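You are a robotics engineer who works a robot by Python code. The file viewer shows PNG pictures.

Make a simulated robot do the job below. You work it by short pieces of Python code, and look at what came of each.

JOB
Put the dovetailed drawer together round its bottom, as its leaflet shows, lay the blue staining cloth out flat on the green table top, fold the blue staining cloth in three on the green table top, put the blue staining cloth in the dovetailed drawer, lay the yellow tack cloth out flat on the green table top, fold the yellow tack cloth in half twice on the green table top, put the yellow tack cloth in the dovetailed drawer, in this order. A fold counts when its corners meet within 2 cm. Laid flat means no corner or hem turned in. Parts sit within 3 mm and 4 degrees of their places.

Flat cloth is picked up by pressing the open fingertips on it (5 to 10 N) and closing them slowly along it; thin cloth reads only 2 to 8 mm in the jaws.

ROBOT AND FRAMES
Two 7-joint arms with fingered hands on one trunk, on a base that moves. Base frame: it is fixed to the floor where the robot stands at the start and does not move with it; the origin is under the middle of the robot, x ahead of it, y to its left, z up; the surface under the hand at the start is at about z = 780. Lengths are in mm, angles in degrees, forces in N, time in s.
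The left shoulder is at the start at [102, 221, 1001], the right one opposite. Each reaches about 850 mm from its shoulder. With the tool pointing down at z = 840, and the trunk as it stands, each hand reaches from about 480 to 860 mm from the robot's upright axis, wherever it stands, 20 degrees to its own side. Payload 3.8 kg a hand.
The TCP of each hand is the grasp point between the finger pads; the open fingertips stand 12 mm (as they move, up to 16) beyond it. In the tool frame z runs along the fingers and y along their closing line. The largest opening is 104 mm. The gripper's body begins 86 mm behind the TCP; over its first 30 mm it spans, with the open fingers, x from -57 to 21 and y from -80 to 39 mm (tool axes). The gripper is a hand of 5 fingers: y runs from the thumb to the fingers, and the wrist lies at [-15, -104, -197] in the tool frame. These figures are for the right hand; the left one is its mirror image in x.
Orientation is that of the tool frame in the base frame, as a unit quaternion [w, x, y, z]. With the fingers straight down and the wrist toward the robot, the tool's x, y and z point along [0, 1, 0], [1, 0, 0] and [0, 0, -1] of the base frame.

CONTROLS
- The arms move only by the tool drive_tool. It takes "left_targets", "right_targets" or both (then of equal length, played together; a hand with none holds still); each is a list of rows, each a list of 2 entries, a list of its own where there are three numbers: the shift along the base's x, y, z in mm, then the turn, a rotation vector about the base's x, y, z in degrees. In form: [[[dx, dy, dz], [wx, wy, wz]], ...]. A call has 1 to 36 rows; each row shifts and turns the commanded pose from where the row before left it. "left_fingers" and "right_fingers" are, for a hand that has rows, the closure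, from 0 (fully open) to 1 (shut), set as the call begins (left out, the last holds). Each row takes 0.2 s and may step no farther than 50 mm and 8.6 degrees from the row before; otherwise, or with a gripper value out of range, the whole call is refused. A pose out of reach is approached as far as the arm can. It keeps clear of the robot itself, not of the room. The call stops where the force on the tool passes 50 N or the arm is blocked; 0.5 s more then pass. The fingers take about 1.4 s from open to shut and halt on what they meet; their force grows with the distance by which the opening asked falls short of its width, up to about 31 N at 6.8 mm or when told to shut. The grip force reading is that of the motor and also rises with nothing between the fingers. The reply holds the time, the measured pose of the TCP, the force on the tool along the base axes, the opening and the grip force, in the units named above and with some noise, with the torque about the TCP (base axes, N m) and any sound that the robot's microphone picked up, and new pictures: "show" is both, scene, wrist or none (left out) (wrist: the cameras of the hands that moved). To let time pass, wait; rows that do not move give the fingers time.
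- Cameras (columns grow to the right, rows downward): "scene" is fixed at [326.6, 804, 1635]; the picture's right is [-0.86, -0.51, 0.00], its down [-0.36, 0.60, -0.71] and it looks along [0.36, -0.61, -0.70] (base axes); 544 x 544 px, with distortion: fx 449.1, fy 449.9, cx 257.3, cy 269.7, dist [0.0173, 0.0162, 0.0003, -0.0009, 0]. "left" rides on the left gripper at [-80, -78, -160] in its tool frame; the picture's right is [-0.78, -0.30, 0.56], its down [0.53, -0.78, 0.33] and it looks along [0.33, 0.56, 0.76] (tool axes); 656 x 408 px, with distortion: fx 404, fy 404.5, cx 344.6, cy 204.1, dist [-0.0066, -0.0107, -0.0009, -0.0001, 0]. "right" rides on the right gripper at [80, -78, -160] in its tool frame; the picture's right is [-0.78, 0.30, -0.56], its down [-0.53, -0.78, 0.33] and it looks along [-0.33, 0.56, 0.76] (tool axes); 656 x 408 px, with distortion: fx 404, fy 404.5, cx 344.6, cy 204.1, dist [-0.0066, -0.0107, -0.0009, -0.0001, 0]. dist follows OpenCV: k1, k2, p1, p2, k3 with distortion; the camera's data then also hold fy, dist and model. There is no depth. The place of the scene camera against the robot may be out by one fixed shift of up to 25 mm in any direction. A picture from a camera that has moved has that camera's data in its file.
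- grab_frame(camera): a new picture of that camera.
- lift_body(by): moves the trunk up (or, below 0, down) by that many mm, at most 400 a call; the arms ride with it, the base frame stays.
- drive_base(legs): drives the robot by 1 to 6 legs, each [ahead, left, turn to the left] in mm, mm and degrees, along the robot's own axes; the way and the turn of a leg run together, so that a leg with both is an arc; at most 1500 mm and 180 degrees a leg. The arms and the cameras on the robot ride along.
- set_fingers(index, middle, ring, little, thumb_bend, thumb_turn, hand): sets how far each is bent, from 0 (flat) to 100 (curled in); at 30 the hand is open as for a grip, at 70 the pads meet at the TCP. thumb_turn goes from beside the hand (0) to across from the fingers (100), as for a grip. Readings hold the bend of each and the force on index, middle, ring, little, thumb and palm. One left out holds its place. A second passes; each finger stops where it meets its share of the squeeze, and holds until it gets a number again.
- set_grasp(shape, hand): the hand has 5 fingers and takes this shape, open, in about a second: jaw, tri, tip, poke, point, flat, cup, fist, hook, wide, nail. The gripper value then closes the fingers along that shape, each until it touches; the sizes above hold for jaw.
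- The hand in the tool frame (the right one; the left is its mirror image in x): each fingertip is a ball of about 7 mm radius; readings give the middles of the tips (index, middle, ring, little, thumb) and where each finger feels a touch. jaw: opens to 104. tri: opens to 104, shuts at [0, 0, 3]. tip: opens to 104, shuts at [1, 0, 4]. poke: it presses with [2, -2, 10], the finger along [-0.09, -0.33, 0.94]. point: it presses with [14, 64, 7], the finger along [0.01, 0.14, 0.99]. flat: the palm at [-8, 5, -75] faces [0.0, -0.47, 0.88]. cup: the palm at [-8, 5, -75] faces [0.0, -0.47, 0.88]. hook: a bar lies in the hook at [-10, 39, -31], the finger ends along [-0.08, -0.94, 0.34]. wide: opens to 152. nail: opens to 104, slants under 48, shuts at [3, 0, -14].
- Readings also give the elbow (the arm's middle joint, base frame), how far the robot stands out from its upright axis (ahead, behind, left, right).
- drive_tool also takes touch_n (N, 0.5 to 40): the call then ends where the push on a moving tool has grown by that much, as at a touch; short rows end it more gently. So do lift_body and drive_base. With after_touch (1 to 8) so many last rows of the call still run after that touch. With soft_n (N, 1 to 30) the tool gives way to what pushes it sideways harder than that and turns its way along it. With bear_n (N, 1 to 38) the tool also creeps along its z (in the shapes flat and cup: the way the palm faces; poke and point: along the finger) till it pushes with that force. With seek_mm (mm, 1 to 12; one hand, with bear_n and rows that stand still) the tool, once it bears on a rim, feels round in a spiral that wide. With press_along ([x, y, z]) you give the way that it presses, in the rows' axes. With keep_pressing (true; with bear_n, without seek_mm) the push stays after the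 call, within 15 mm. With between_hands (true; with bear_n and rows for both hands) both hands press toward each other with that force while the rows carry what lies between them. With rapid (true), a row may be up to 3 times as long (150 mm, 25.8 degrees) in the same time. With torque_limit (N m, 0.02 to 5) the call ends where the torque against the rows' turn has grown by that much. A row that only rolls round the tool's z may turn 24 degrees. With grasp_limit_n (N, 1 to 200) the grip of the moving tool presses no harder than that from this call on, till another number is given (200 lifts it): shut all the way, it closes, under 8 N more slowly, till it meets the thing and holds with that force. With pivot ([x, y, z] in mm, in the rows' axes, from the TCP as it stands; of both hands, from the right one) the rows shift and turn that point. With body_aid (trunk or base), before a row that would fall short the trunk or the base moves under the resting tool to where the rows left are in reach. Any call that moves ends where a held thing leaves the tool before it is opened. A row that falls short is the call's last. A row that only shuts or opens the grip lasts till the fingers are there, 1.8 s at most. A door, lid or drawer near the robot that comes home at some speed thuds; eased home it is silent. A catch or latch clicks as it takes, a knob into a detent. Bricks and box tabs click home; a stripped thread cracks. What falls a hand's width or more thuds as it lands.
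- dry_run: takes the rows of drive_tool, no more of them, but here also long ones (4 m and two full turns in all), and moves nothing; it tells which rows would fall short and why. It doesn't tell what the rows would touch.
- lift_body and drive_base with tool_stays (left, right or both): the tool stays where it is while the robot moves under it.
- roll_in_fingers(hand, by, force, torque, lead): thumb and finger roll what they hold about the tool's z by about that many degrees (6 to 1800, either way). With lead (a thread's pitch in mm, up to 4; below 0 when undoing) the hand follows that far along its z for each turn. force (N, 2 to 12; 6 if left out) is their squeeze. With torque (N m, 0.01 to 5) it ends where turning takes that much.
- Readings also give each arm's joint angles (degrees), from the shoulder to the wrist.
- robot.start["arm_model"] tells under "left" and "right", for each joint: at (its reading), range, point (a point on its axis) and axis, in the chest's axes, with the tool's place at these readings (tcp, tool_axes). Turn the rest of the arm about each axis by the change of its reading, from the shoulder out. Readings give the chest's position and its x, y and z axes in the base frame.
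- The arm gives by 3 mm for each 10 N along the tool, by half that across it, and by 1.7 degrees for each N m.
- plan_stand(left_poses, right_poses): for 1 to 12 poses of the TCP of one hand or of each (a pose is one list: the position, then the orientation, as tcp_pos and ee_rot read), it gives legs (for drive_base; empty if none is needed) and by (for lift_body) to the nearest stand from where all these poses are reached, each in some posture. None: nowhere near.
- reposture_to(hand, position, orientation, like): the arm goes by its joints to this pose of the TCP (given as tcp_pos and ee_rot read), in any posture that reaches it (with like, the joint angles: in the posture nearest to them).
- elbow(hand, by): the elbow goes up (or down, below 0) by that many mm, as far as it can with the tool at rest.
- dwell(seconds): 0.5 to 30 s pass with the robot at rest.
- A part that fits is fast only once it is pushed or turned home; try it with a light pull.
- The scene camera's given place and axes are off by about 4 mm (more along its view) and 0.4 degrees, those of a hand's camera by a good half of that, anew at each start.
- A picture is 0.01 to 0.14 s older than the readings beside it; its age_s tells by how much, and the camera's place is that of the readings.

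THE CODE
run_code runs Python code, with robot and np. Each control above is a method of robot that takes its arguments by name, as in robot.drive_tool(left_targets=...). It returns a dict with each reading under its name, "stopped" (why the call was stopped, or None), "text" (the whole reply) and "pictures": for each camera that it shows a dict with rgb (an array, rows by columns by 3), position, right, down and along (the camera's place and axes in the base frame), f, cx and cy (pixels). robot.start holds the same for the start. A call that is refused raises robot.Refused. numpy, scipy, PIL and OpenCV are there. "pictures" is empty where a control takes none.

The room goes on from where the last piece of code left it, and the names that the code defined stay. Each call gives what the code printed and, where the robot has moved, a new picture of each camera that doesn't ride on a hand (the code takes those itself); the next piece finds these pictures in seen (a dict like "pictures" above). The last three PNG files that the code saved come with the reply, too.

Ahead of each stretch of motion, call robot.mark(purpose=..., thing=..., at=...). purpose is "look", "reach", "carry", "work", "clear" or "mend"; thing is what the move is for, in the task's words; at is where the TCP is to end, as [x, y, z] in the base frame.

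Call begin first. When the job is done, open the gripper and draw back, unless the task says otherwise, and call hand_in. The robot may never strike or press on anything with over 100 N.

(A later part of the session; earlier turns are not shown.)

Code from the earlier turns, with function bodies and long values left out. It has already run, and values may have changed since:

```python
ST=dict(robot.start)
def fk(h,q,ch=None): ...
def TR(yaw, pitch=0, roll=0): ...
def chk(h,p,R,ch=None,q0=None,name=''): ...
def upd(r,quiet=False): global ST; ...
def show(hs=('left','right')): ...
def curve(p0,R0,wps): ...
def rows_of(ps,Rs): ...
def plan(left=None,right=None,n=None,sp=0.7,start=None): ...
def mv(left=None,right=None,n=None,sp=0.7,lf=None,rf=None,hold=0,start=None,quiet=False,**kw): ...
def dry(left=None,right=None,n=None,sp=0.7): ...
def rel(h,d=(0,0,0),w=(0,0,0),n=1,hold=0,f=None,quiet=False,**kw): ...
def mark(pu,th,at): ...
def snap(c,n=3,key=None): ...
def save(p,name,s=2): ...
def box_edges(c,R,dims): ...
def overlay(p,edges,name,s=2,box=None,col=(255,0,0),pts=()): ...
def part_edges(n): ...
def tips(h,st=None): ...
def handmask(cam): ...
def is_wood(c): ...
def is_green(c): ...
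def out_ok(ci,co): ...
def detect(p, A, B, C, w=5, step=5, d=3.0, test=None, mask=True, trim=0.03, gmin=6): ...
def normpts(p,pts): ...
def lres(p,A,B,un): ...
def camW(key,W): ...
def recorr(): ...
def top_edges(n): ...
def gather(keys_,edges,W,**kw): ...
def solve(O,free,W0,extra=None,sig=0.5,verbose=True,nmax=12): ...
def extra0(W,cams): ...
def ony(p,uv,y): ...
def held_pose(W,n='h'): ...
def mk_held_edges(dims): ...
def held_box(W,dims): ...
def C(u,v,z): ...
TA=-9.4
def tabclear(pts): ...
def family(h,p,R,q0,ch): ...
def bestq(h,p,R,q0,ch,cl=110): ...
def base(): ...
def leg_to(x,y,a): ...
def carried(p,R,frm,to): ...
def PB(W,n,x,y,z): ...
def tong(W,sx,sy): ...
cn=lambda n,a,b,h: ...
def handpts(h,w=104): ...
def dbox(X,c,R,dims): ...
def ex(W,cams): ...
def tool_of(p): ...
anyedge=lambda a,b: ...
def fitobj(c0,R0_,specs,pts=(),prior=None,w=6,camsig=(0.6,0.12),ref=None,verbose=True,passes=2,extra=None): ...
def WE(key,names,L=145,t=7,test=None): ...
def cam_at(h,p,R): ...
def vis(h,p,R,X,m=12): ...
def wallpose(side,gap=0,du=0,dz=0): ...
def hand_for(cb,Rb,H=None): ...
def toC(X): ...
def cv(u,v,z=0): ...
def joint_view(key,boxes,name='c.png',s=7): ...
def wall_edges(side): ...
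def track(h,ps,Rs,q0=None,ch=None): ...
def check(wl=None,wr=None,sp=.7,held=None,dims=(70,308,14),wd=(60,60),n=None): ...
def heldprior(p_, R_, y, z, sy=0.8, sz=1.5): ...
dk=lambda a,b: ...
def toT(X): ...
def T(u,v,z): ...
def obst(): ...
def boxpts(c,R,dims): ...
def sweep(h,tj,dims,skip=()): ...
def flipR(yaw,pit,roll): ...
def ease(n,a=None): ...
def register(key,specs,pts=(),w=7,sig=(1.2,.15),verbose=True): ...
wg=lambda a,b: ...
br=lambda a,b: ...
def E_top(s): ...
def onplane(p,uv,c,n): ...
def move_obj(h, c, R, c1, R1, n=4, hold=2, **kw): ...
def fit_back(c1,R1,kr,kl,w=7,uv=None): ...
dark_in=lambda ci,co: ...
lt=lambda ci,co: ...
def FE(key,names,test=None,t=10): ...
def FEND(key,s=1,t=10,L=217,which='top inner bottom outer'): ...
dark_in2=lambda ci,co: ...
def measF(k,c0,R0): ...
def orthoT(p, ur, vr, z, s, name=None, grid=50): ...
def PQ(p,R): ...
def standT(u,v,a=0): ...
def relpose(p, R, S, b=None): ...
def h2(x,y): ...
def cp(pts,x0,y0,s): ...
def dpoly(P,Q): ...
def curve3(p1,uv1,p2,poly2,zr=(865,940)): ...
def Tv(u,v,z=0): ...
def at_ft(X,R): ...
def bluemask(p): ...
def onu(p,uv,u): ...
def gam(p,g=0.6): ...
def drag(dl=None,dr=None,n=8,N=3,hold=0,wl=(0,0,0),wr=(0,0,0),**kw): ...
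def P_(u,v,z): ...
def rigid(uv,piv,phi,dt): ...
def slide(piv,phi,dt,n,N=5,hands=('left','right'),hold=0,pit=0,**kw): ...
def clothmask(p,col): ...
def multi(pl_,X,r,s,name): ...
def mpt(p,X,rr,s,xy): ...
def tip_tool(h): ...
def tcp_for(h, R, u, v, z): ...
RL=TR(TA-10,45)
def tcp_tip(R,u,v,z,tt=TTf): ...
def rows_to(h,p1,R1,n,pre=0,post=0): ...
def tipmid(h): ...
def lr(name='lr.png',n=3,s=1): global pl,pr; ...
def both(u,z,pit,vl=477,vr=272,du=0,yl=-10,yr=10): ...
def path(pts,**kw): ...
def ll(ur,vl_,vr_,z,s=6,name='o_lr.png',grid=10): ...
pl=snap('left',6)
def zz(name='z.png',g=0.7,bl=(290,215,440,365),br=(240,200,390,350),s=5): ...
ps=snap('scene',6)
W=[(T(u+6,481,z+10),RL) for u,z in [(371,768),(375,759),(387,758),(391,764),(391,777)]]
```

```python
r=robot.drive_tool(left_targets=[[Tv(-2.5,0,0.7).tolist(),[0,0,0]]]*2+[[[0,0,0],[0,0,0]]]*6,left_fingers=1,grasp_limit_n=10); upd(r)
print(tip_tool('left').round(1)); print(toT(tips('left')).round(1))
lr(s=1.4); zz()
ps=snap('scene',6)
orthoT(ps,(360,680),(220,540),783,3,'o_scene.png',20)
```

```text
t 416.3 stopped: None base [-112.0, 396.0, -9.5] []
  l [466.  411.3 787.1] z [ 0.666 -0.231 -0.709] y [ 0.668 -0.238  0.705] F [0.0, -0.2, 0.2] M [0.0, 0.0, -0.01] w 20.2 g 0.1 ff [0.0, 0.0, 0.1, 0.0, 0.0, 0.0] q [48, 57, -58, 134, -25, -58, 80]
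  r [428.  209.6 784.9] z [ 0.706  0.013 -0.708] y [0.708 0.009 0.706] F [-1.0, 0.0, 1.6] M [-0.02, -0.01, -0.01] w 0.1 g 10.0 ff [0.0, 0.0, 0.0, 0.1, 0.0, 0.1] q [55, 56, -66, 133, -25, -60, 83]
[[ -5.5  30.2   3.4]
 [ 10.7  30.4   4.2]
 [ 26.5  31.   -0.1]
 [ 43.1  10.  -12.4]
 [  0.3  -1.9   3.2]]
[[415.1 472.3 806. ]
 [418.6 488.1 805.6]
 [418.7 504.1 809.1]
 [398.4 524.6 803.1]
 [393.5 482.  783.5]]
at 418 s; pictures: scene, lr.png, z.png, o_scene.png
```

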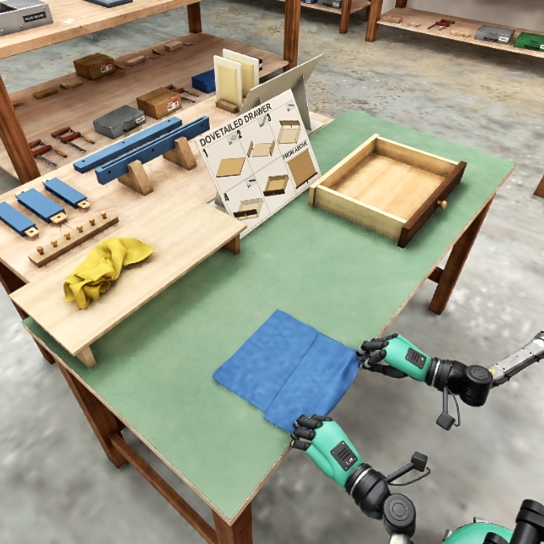

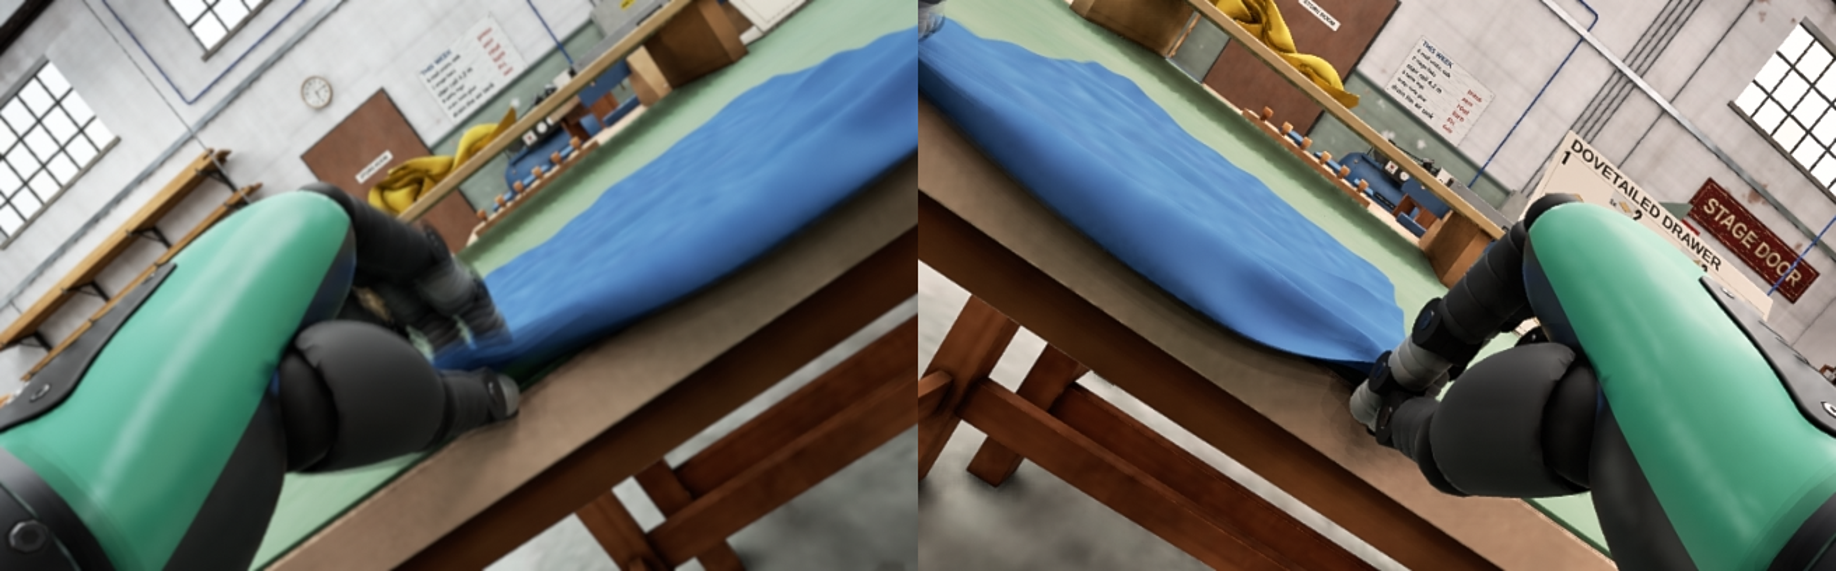

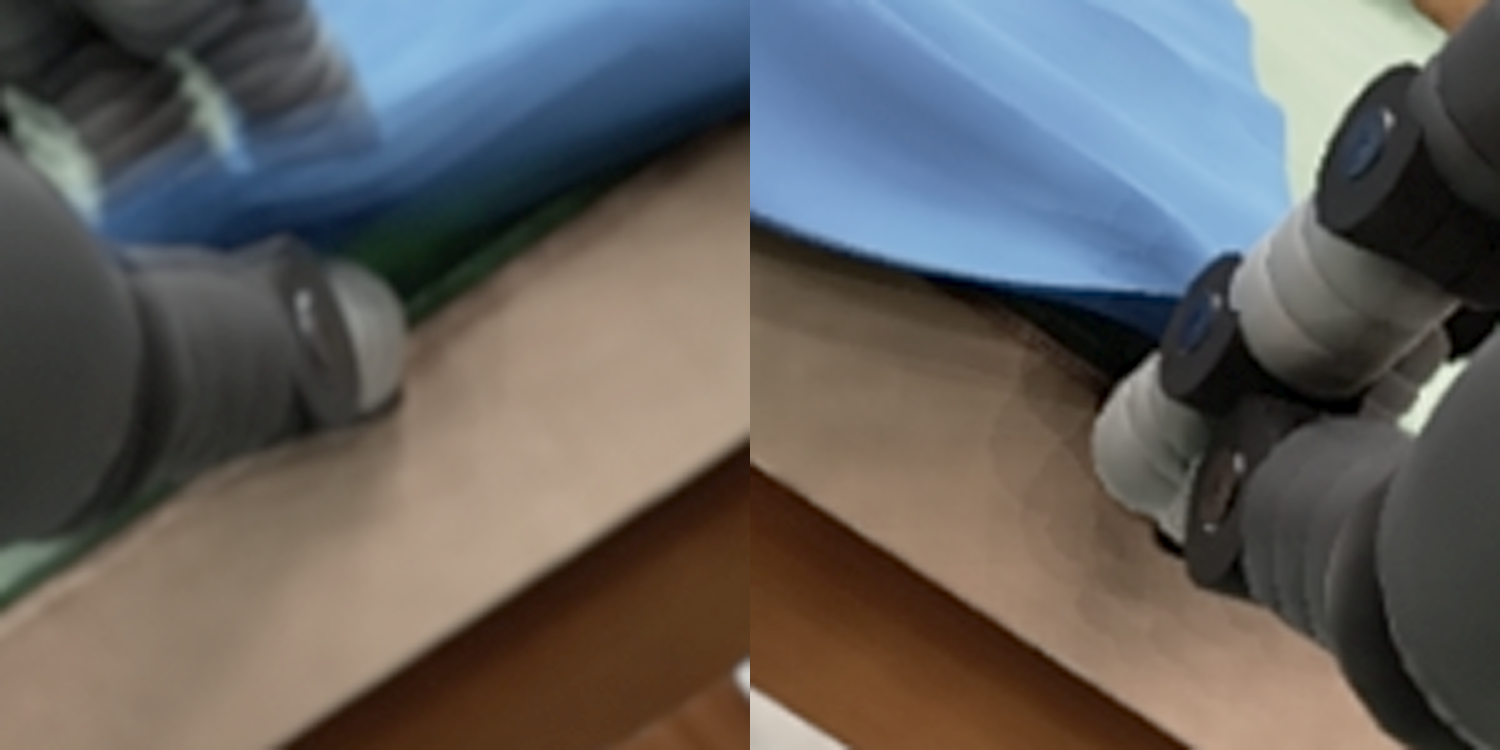

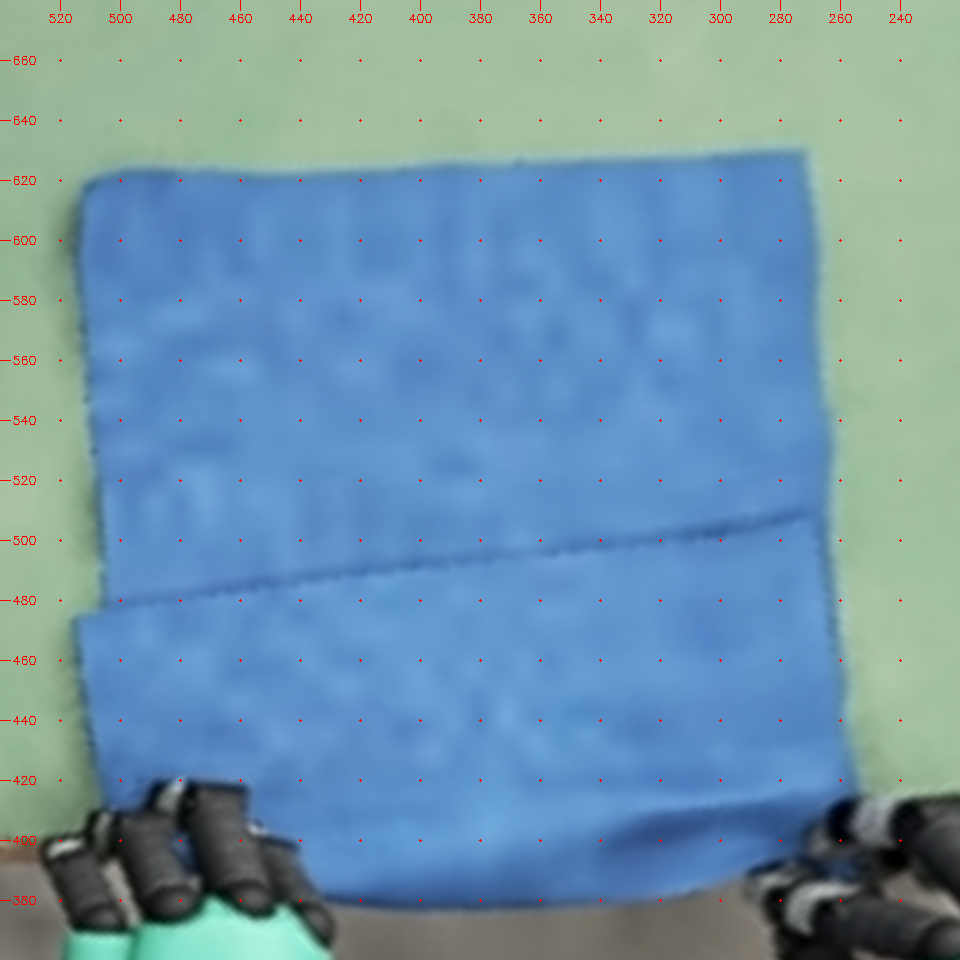

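```python
mark('mend','blue staining cloth',T(470,508,812))
r=robot.drive_tool(left_targets=[[Tv(0,0,0).tolist(),[0,0,0]],[Tv(-4,0,1).tolist(),[0,0,0]],[Tv(-8,0,3).tolist(),[0,0,0]],[Tv(-6,0,8).tolist(),[0,0,0]]],left_fingers=0.62,grasp_limit_n=20); upd(r)
print(toT(tips('left')).round(1))
lr(s=1.4); zz()
ps=snap('scene',6)
orthoT(ps,(360,680),(220,540),783,3,'o_scene.png',20)
```

```text
t 420.2 stopped: None base [-112.0, 396.0, -9.5] []
  l [447.4 413.5 798.8] z [ 0.666 -0.231 -0.709] y [ 0.668 -0.238  0.705] F [-0.3, 0.4, 0.4] M [0.06, -0.04, 0.0] w 39.1 g 0.1 ff [0.0, 0.0, 0.0, 0.1, 0.0, 0.0] q [49, 59, -59, 138, -24, -61, 80]
  r [427.9 209.6 784.9] z [ 0.706  0.012 -0.708] y [0.708 0.006 0.706] F [-0.4, 0.6, 0.4] M [-0.07, -0.02, -0.01] w 0.1 g 9.8 ff [0.0, 0.1, 0.1, 0.0, 0.0, 0.0] q [55, 56, -66, 133, -25, -60, 83]
[[394.  471.5 814.8]
 [398.  488.5 816. ]
 [397.6 505.5 817.7]
 [393.2 521.8 828.1]
 [356.4 484.7 776.6]]
at 421 s; pictures: scene, lr.png, z.png, o_scene.png
```

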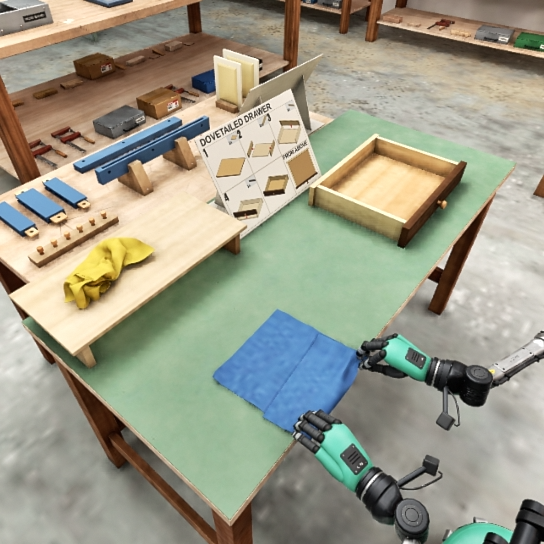

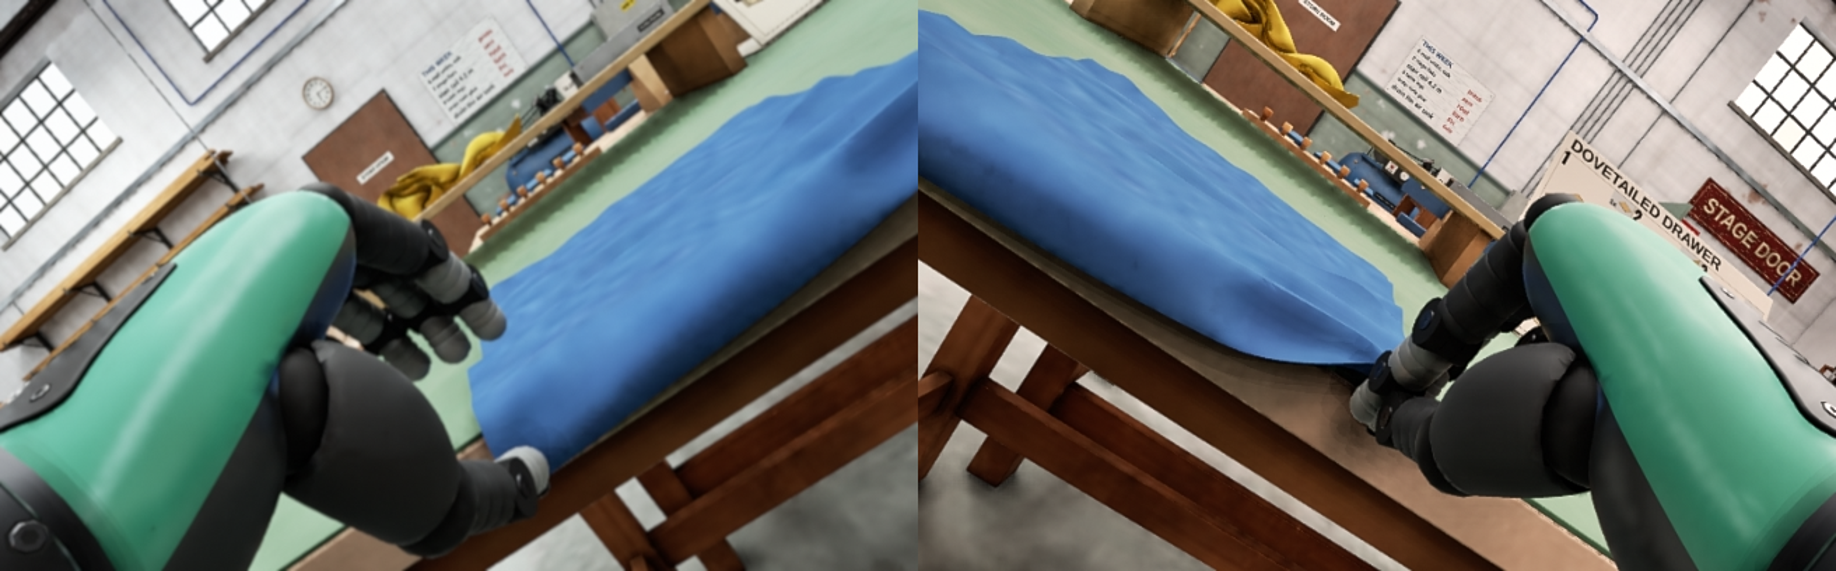

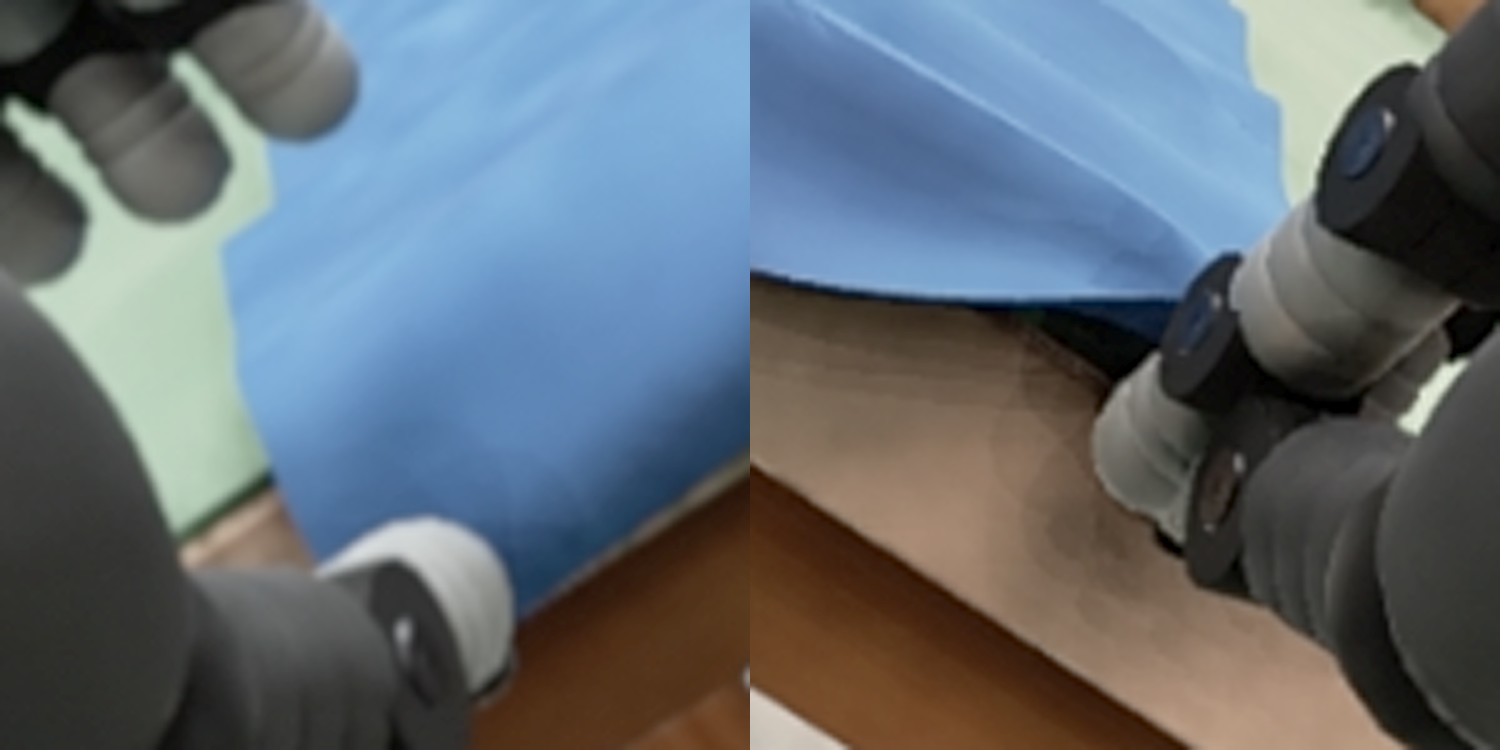

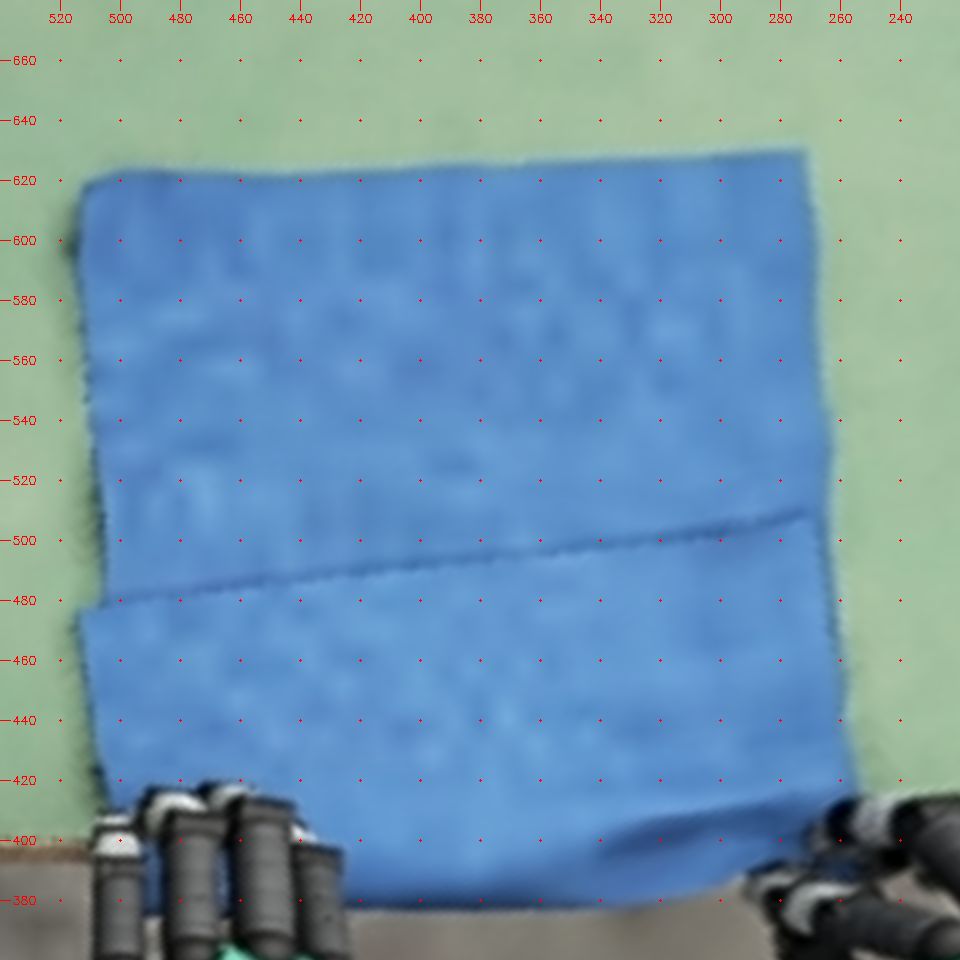

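```python
RT=TR(TA-10,15)
def tcp_thumb(h,R,u,v,z):
    return T(u,v,z)-R@tip_tool(h)[4]
mv(left=[(T(385,488,835),TR(TA-10,36)),(T(440,500,832),TR(TA-10,24)),(tcp_thumb('left',RT,466,510,803),RT)],n=7)
print(toT(tips('left')).round(1))
pl=snap('left',6); save(pl,'l.png',2)
orthoT(pl,(440,520),(470,550),782.5,10,'o_l.png',10)
```

```text
t 422.5 stopped: None base [-112.1, 396.0, -9.5] []
  l [566.7 416.5 815.9] z [ 0.245 -0.096 -0.965] y [ 0.911 -0.316  0.263] F [0.3, 0.3, 0.5] M [0.04, 0.0, 0.0] w 39.1 g 0.1 ff [0.0, 0.1, 0.1, 0.0, 0.0, 0.0] q [76, 45, -54, 107, 36, -68, 44]
[[516.2 493.2 819.3]
 [520.6 510.1 819.6]
 [521.5 527.  822.5]
 [523.  542.3 834.9]
 [465.1 508.4 805.4]]
at 422 s; pictures: scene, l.png, o_l.png
```

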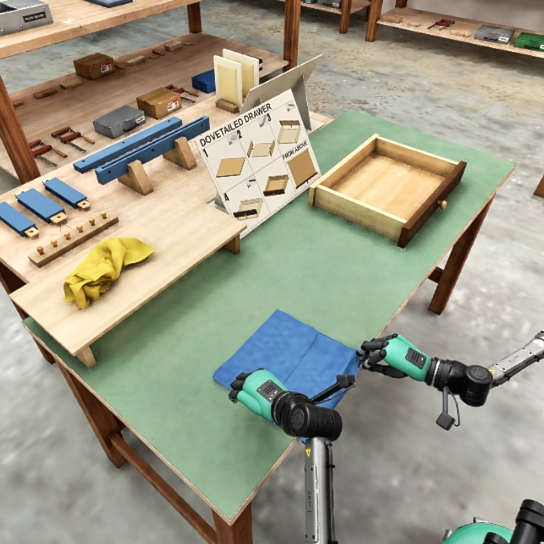

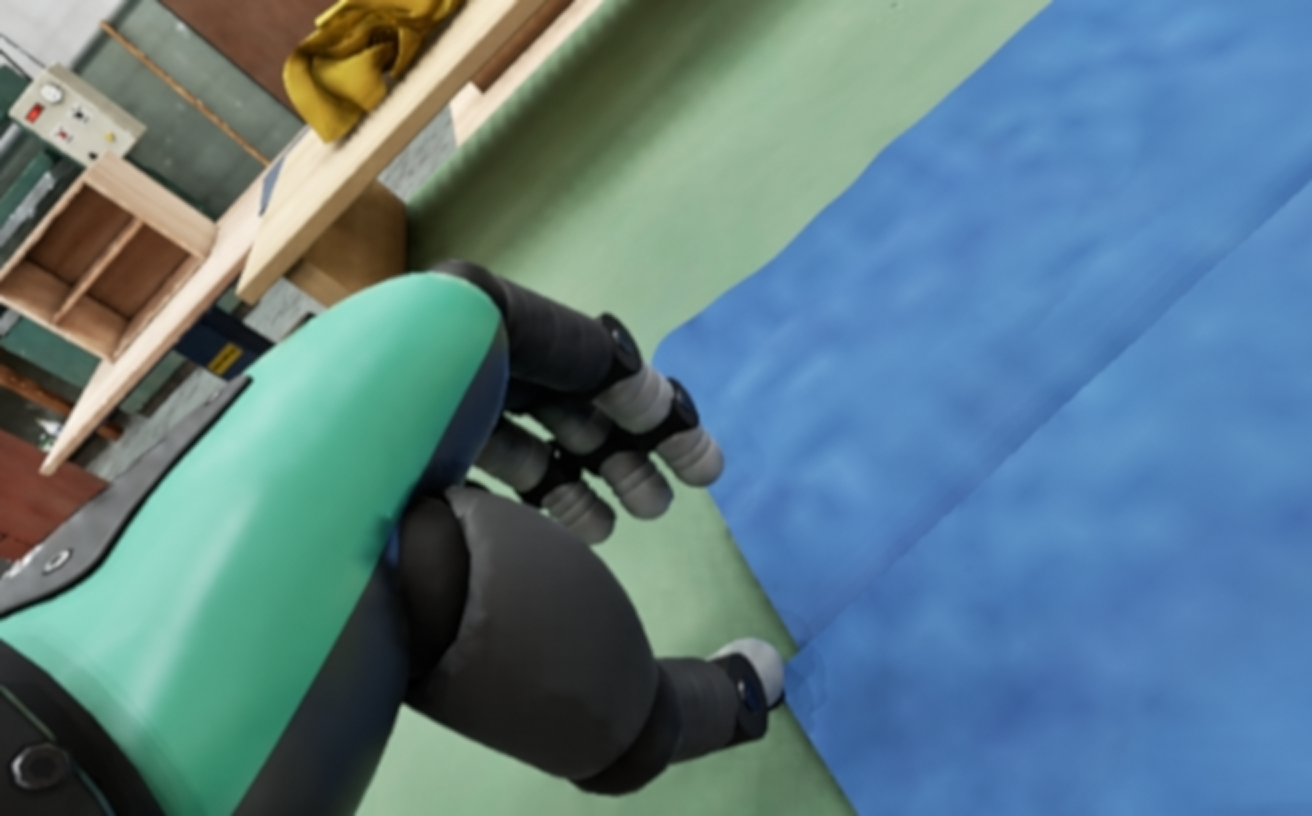

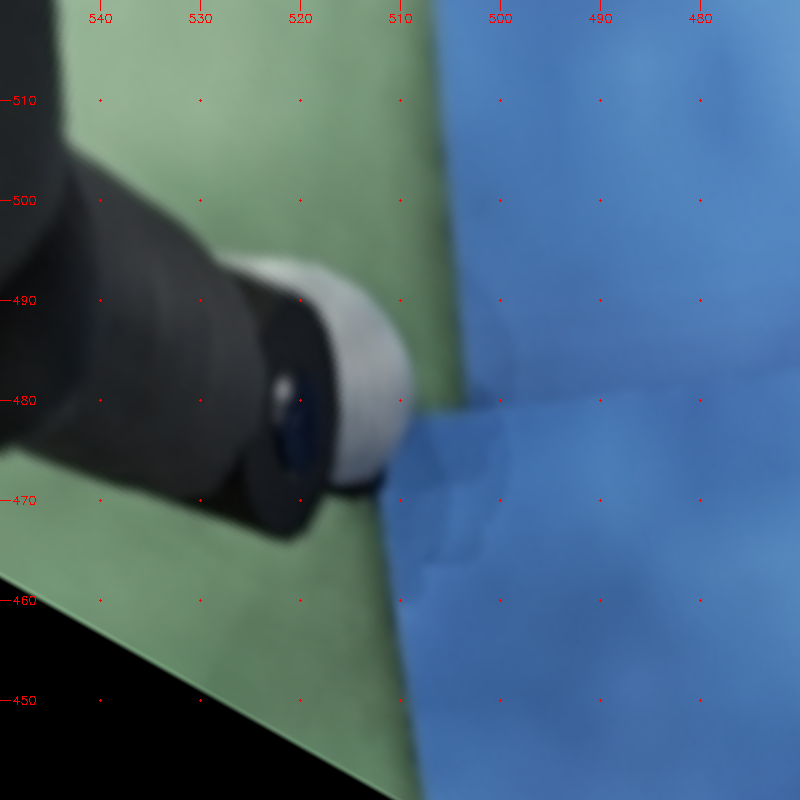

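```python
mv(left=[(tcp_thumb('left',RT,471.5,509.5,791),RT)],n=2,quiet=True)
print(toT(tips('left')).round(1)[4])
Z=[[0,0,0],[0,0,0]]
r=robot.drive_tool(left_targets=[Z]*2+[[Tv(21*d,-1.5*d).tolist(),[0,0,0]] for d in np.diff(ease(5))],bear_n=2.5,press_along=[0,0,-1]); upd(r)
print(toT(tips('left')).round(1)[4])
pl=snap('left',6); ps=snap('scene',6)
orthoT(pl,(400,660),(330,560),782.5,4,'o_l.png',10)
orthoT(ps,(360,680),(220,540),783,3,'o_scene.png',20)
```

```text
[472.2 510.7 790.1]
t 425.0 stopped: None base [-112.0, 396.0, -9.5] []
  l [592.8 412.8 799.6] z [ 0.24  -0.078 -0.968] y [ 0.912 -0.324  0.252] F [-0.8, 0.0, 2.4] M [0.07, 0.1, -0.05] w 40.3 g 0.1 ff [0.1, 0.1, 0.0, 0.0, 0.0, 0.1] q [77, 41, -55, 99, 35, -65, 41]
  r [427.8 209.6 784.9] z [ 0.706  0.012 -0.708] y [0.708 0.006 0.706] F [0.0, -0.4, 1.5] M [-0.02, -0.02, 0.01] w 0.1 g 9.8 ff [0.0, 0.0, 0.0, 0.0, 0.0, 0.1] q [55, 56, -66, 133, -25, -60, 83]
[491.4 509.3 789.4]
at 425 s; pictures: scene, o_l.png, o_scene.png
```

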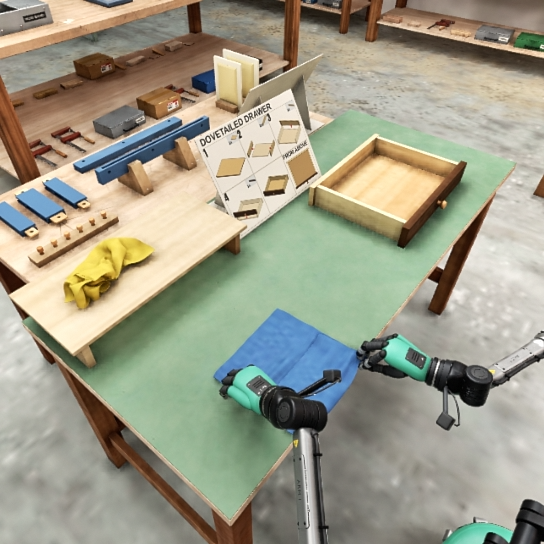

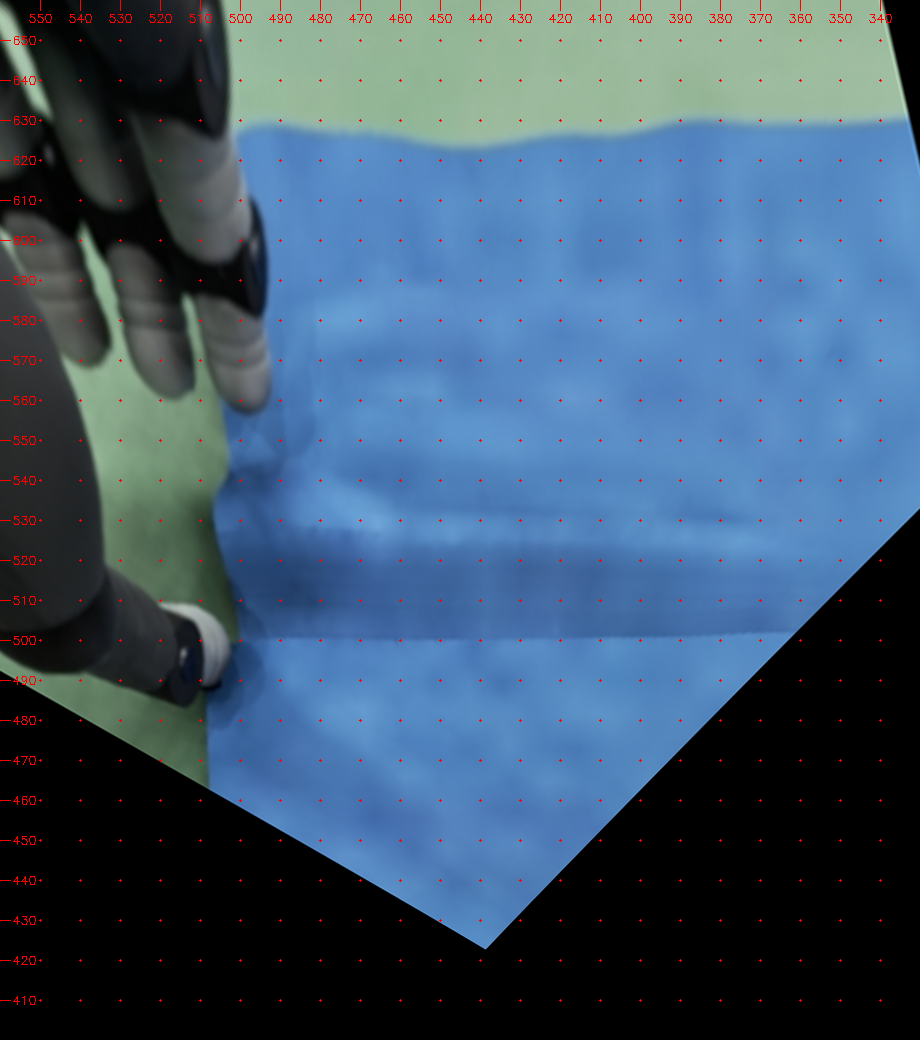

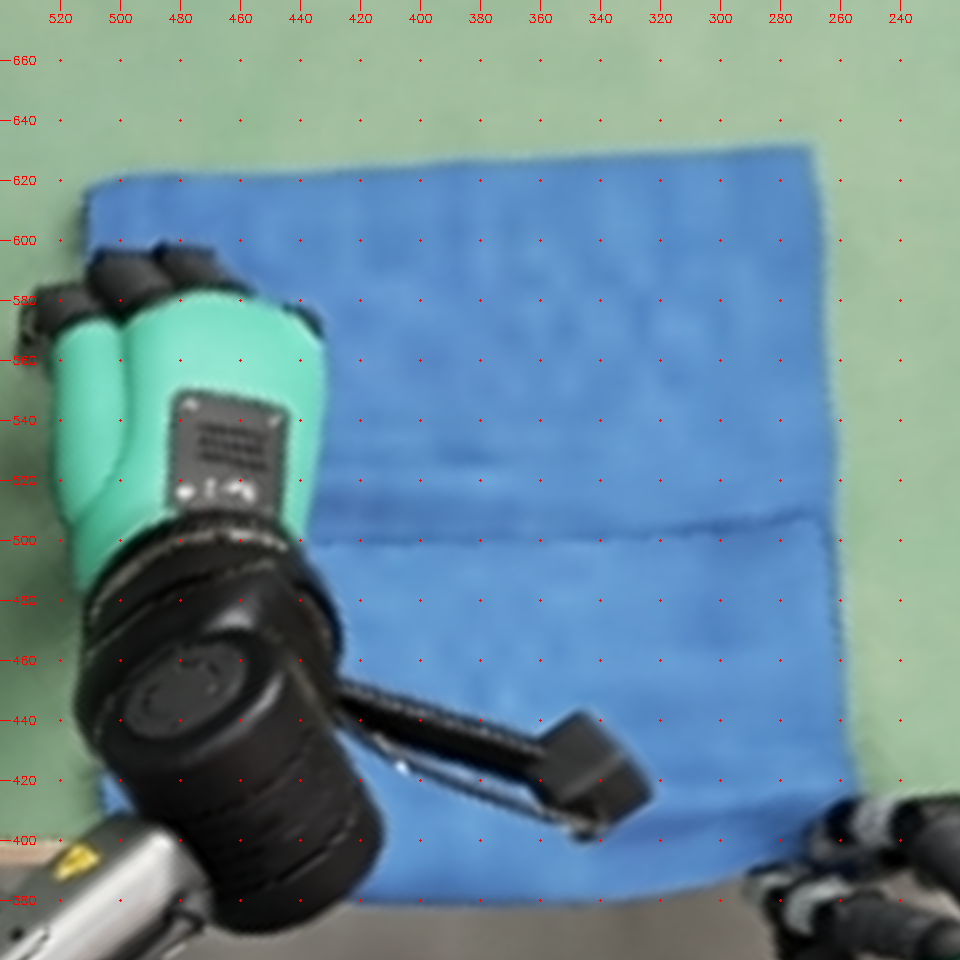

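```python
th=toT(tips('left'))[4]
R1=TR(TA-10,-1)
rows=rows_to('left',tcp_thumb('left',R1,*th),R1,3,post=1)
r=robot.drive_tool(left_targets=rows,bear_n=3.5,press_along=[0,0,-1]); upd(r)
print(toT(tips('left')).round(1))
r=robot.drive_tool(left_targets=[[Tv(2.5,0).tolist(),[0,0,0]]]*2+[Z],left_fingers=0.52,bear_n=3.5,press_along=[0,0,-1]); upd(r)
print(toT(tips('left')).round(1))
pl=snap('left',6); ps=snap('scene',6)
orthoT(pl,(400,660),(330,560),782.5,4,'o_l.png',10)
orthoT(ps,(360,680),(220,540),783,3,'o_scene.png',20)
```

```text
t 426.4 stopped: None base [-112.0, 396.0, -9.5] []
  l [595.7 411.  793.4] z [-0.011  0.005 -1.   ] y [ 0.943 -0.332 -0.012] F [-0.5, 0.4, 0.6] M [-0.05, 0.0, -0.01] w 40.3 g 0.0 ff [0.0, 0.1, 0.0, 0.0, 0.0, 0.1] q [84, 33, -55, 86, 47, -76, 32]
  r [428.  209.6 785. ] z [ 0.706  0.012 -0.708] y [0.708 0.006 0.706] F [-0.5, -0.1, 1.4] M [0.02, -0.04, 0.0] w 0.1 g 9.7 ff [0.0, 0.1, 0.0, 0.0, 0.0, 0.1] q [55, 56, -66, 133, -25, -60, 83]
[[545.6 492.5 789.3]
 [550.1 509.4 789.4]
 [551.9 526.  792.9]
 [556.8 540.7 805.3]
 [492.8 508.2 790.5]]
t 427.5 stopped: None base [-112.1, 396.0, -9.5] []
  l [601.8 412.1 792.4] z [-0.007  0.003 -1.   ] y [ 0.943 -0.333 -0.007] F [0.6, 0.8, 2.8] M [-0.02, -0.04, 0.02] w 50.5 g 0.0 ff [0.0, 0.1, 0.0, 0.0, 0.0, 0.0] q [84, 32, -55, 84, 47, -76, 31]
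  r [427.9 209.6 784.9] z [ 0.706  0.013 -0.708] y [0.708 0.009 0.706] F [-0.3, 0.3, 0.9] M [0.0, 0.02, 0.01] w 0.1 g 10.1 ff [0.0, 0.1, 0.1, 0.0, 0.0, 0.0] q [55, 56, -66, 133, -25, -60, 83]
[[558.7 493.6 788.6]
 [559.8 510.1 787.4]
 [563.5 526.6 792.3]
 [567.9 540.7 804.3]
 [494.  511.9 789.6]]
at 427 s; pictures: scene, o_l.png, o_scene.png
```

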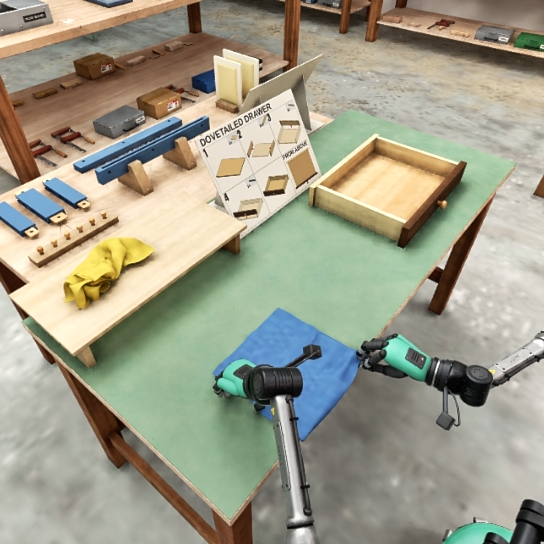

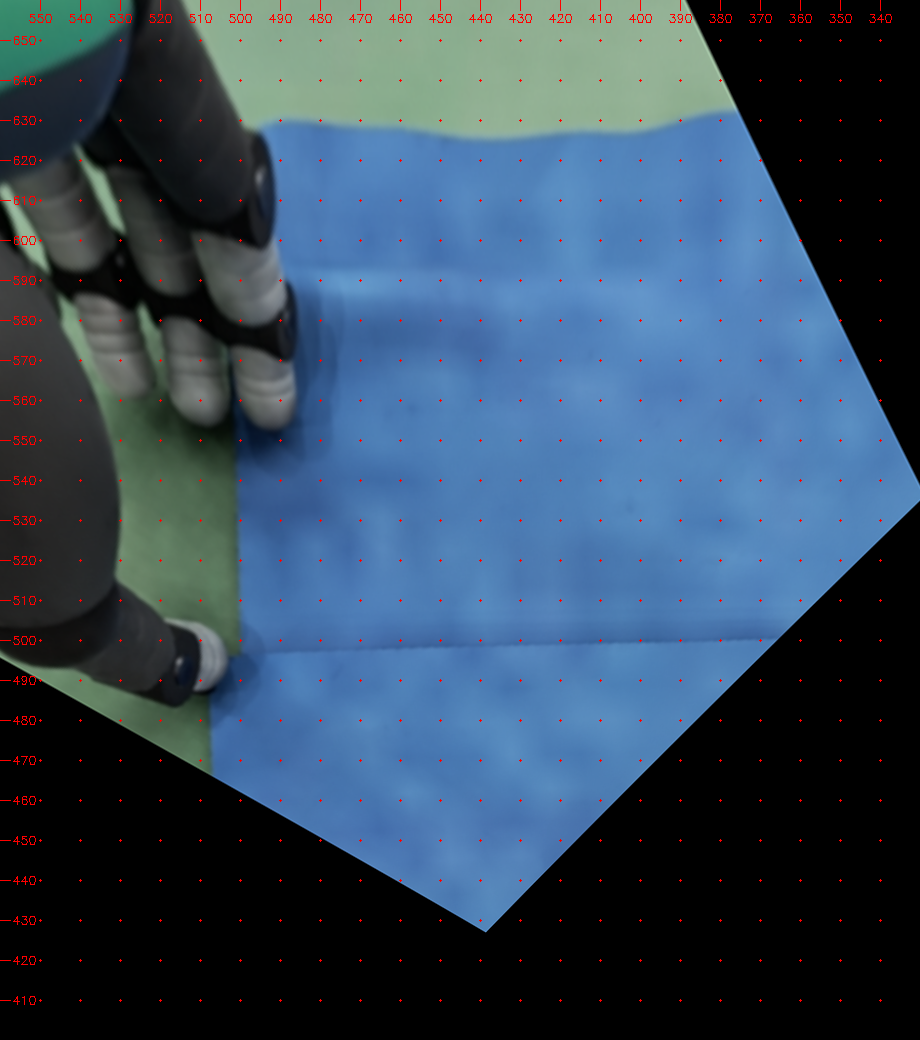

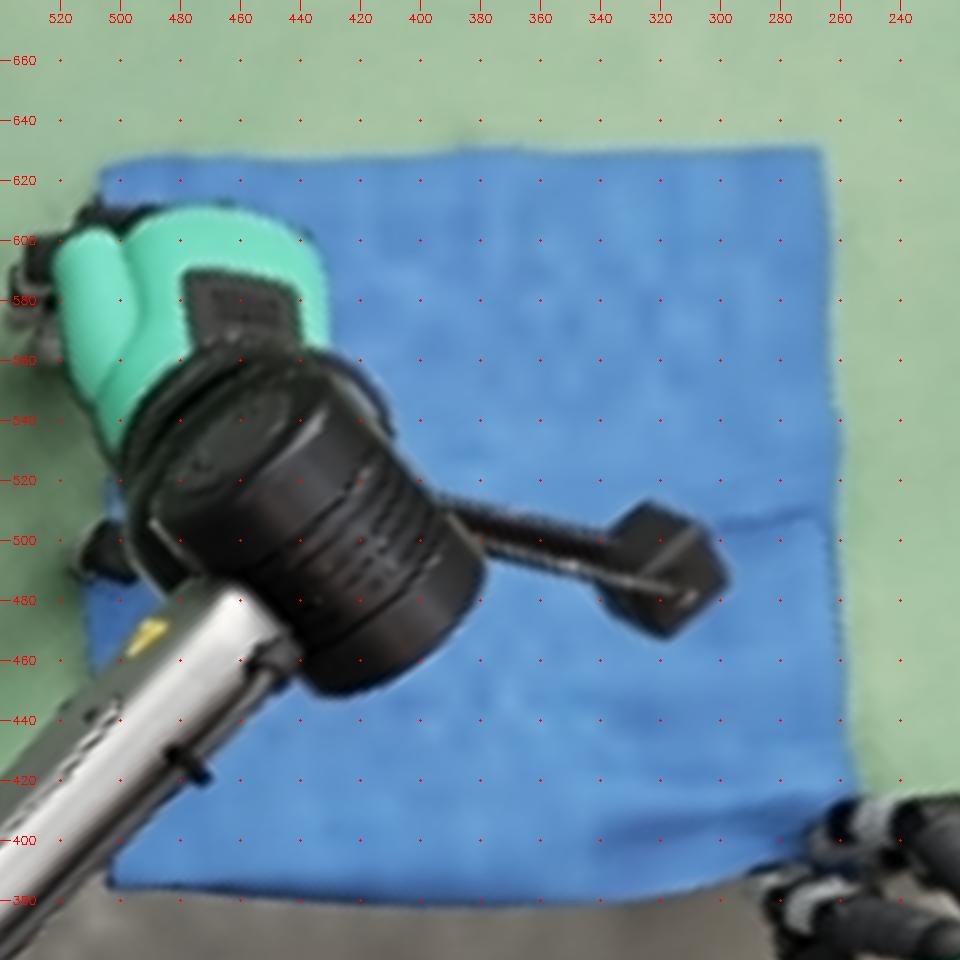

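```python
mark('mend','blue staining cloth',T(400,483,800))
mv(left=[(T(524,504,815),TR(TA-10,2)),(T(480,497,845),TR(TA-10,20)),(T(420,486,842),TR(TA-10,40)),(T(396,483,818),RL)],n=8)
print(ST['stopped'])
upd(robot.set_fingers(index=68,middle=68,ring=66,little=66,thumb_bend=35,hand='left'))
print(toT(tips('left')).round(1))
lr(s=1.4); zz(bl=(290,215,490,408),s=4,br=(215,180,415,373))
ps=snap('scene',6)
orthoT(ps,(360,680),(220,540),783,3,'o_scene.png',20)
```

```text
t 429.7 stopped: None base [-112.0, 396.0, -9.5] []
  l [468.  410.1 815.7] z [ 0.665 -0.233 -0.71 ] y [ 0.671 -0.232  0.705] F [0.4, 0.3, -1.6] M [0.03, -0.05, 0.01] w 49.3 g 0.0 ff [0.0, 0.0, 0.0, 0.0, 0.0, 0.0] q [50, 57, -54, 136, -18, -59, 76]
None
t 430.8 stopped: None base [-112.0, 396.0, -9.5] []
  l [468.3 410.4 815.4] z [ 0.664 -0.232 -0.711] y [ 0.672 -0.233  0.703] F [0.0, 0.0, 1.3] M [0.03, 0.02, 0.01] w 50.5 g 0.0 ff [0.0, 0.0, 0.1, 0.0, 0.0, 0.0] q [50, 57, -54, 136, -18, -59, 76]
  r [428.  209.6 784.9] z [ 0.706  0.012 -0.708] y [0.708 0.006 0.706] F [-0.5, -0.4, 2.1] M [-0.02, 0.02, -0.02] w 0.1 g 10.1 ff [0.1, 0.1, 0.0, 0.0, 0.0, 0.1] q [55, 56, -66, 134, -25, -60, 83]
[[406.  473.6 820. ]
 [407.8 490.7 820.7]
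 [409.8 506.6 824.4]
 [404.4 523.7 833.7]
 [360.5 490.3 776.8]]
at 431 s; pictures: scene, lr.png, z.png, o_scene.png
```

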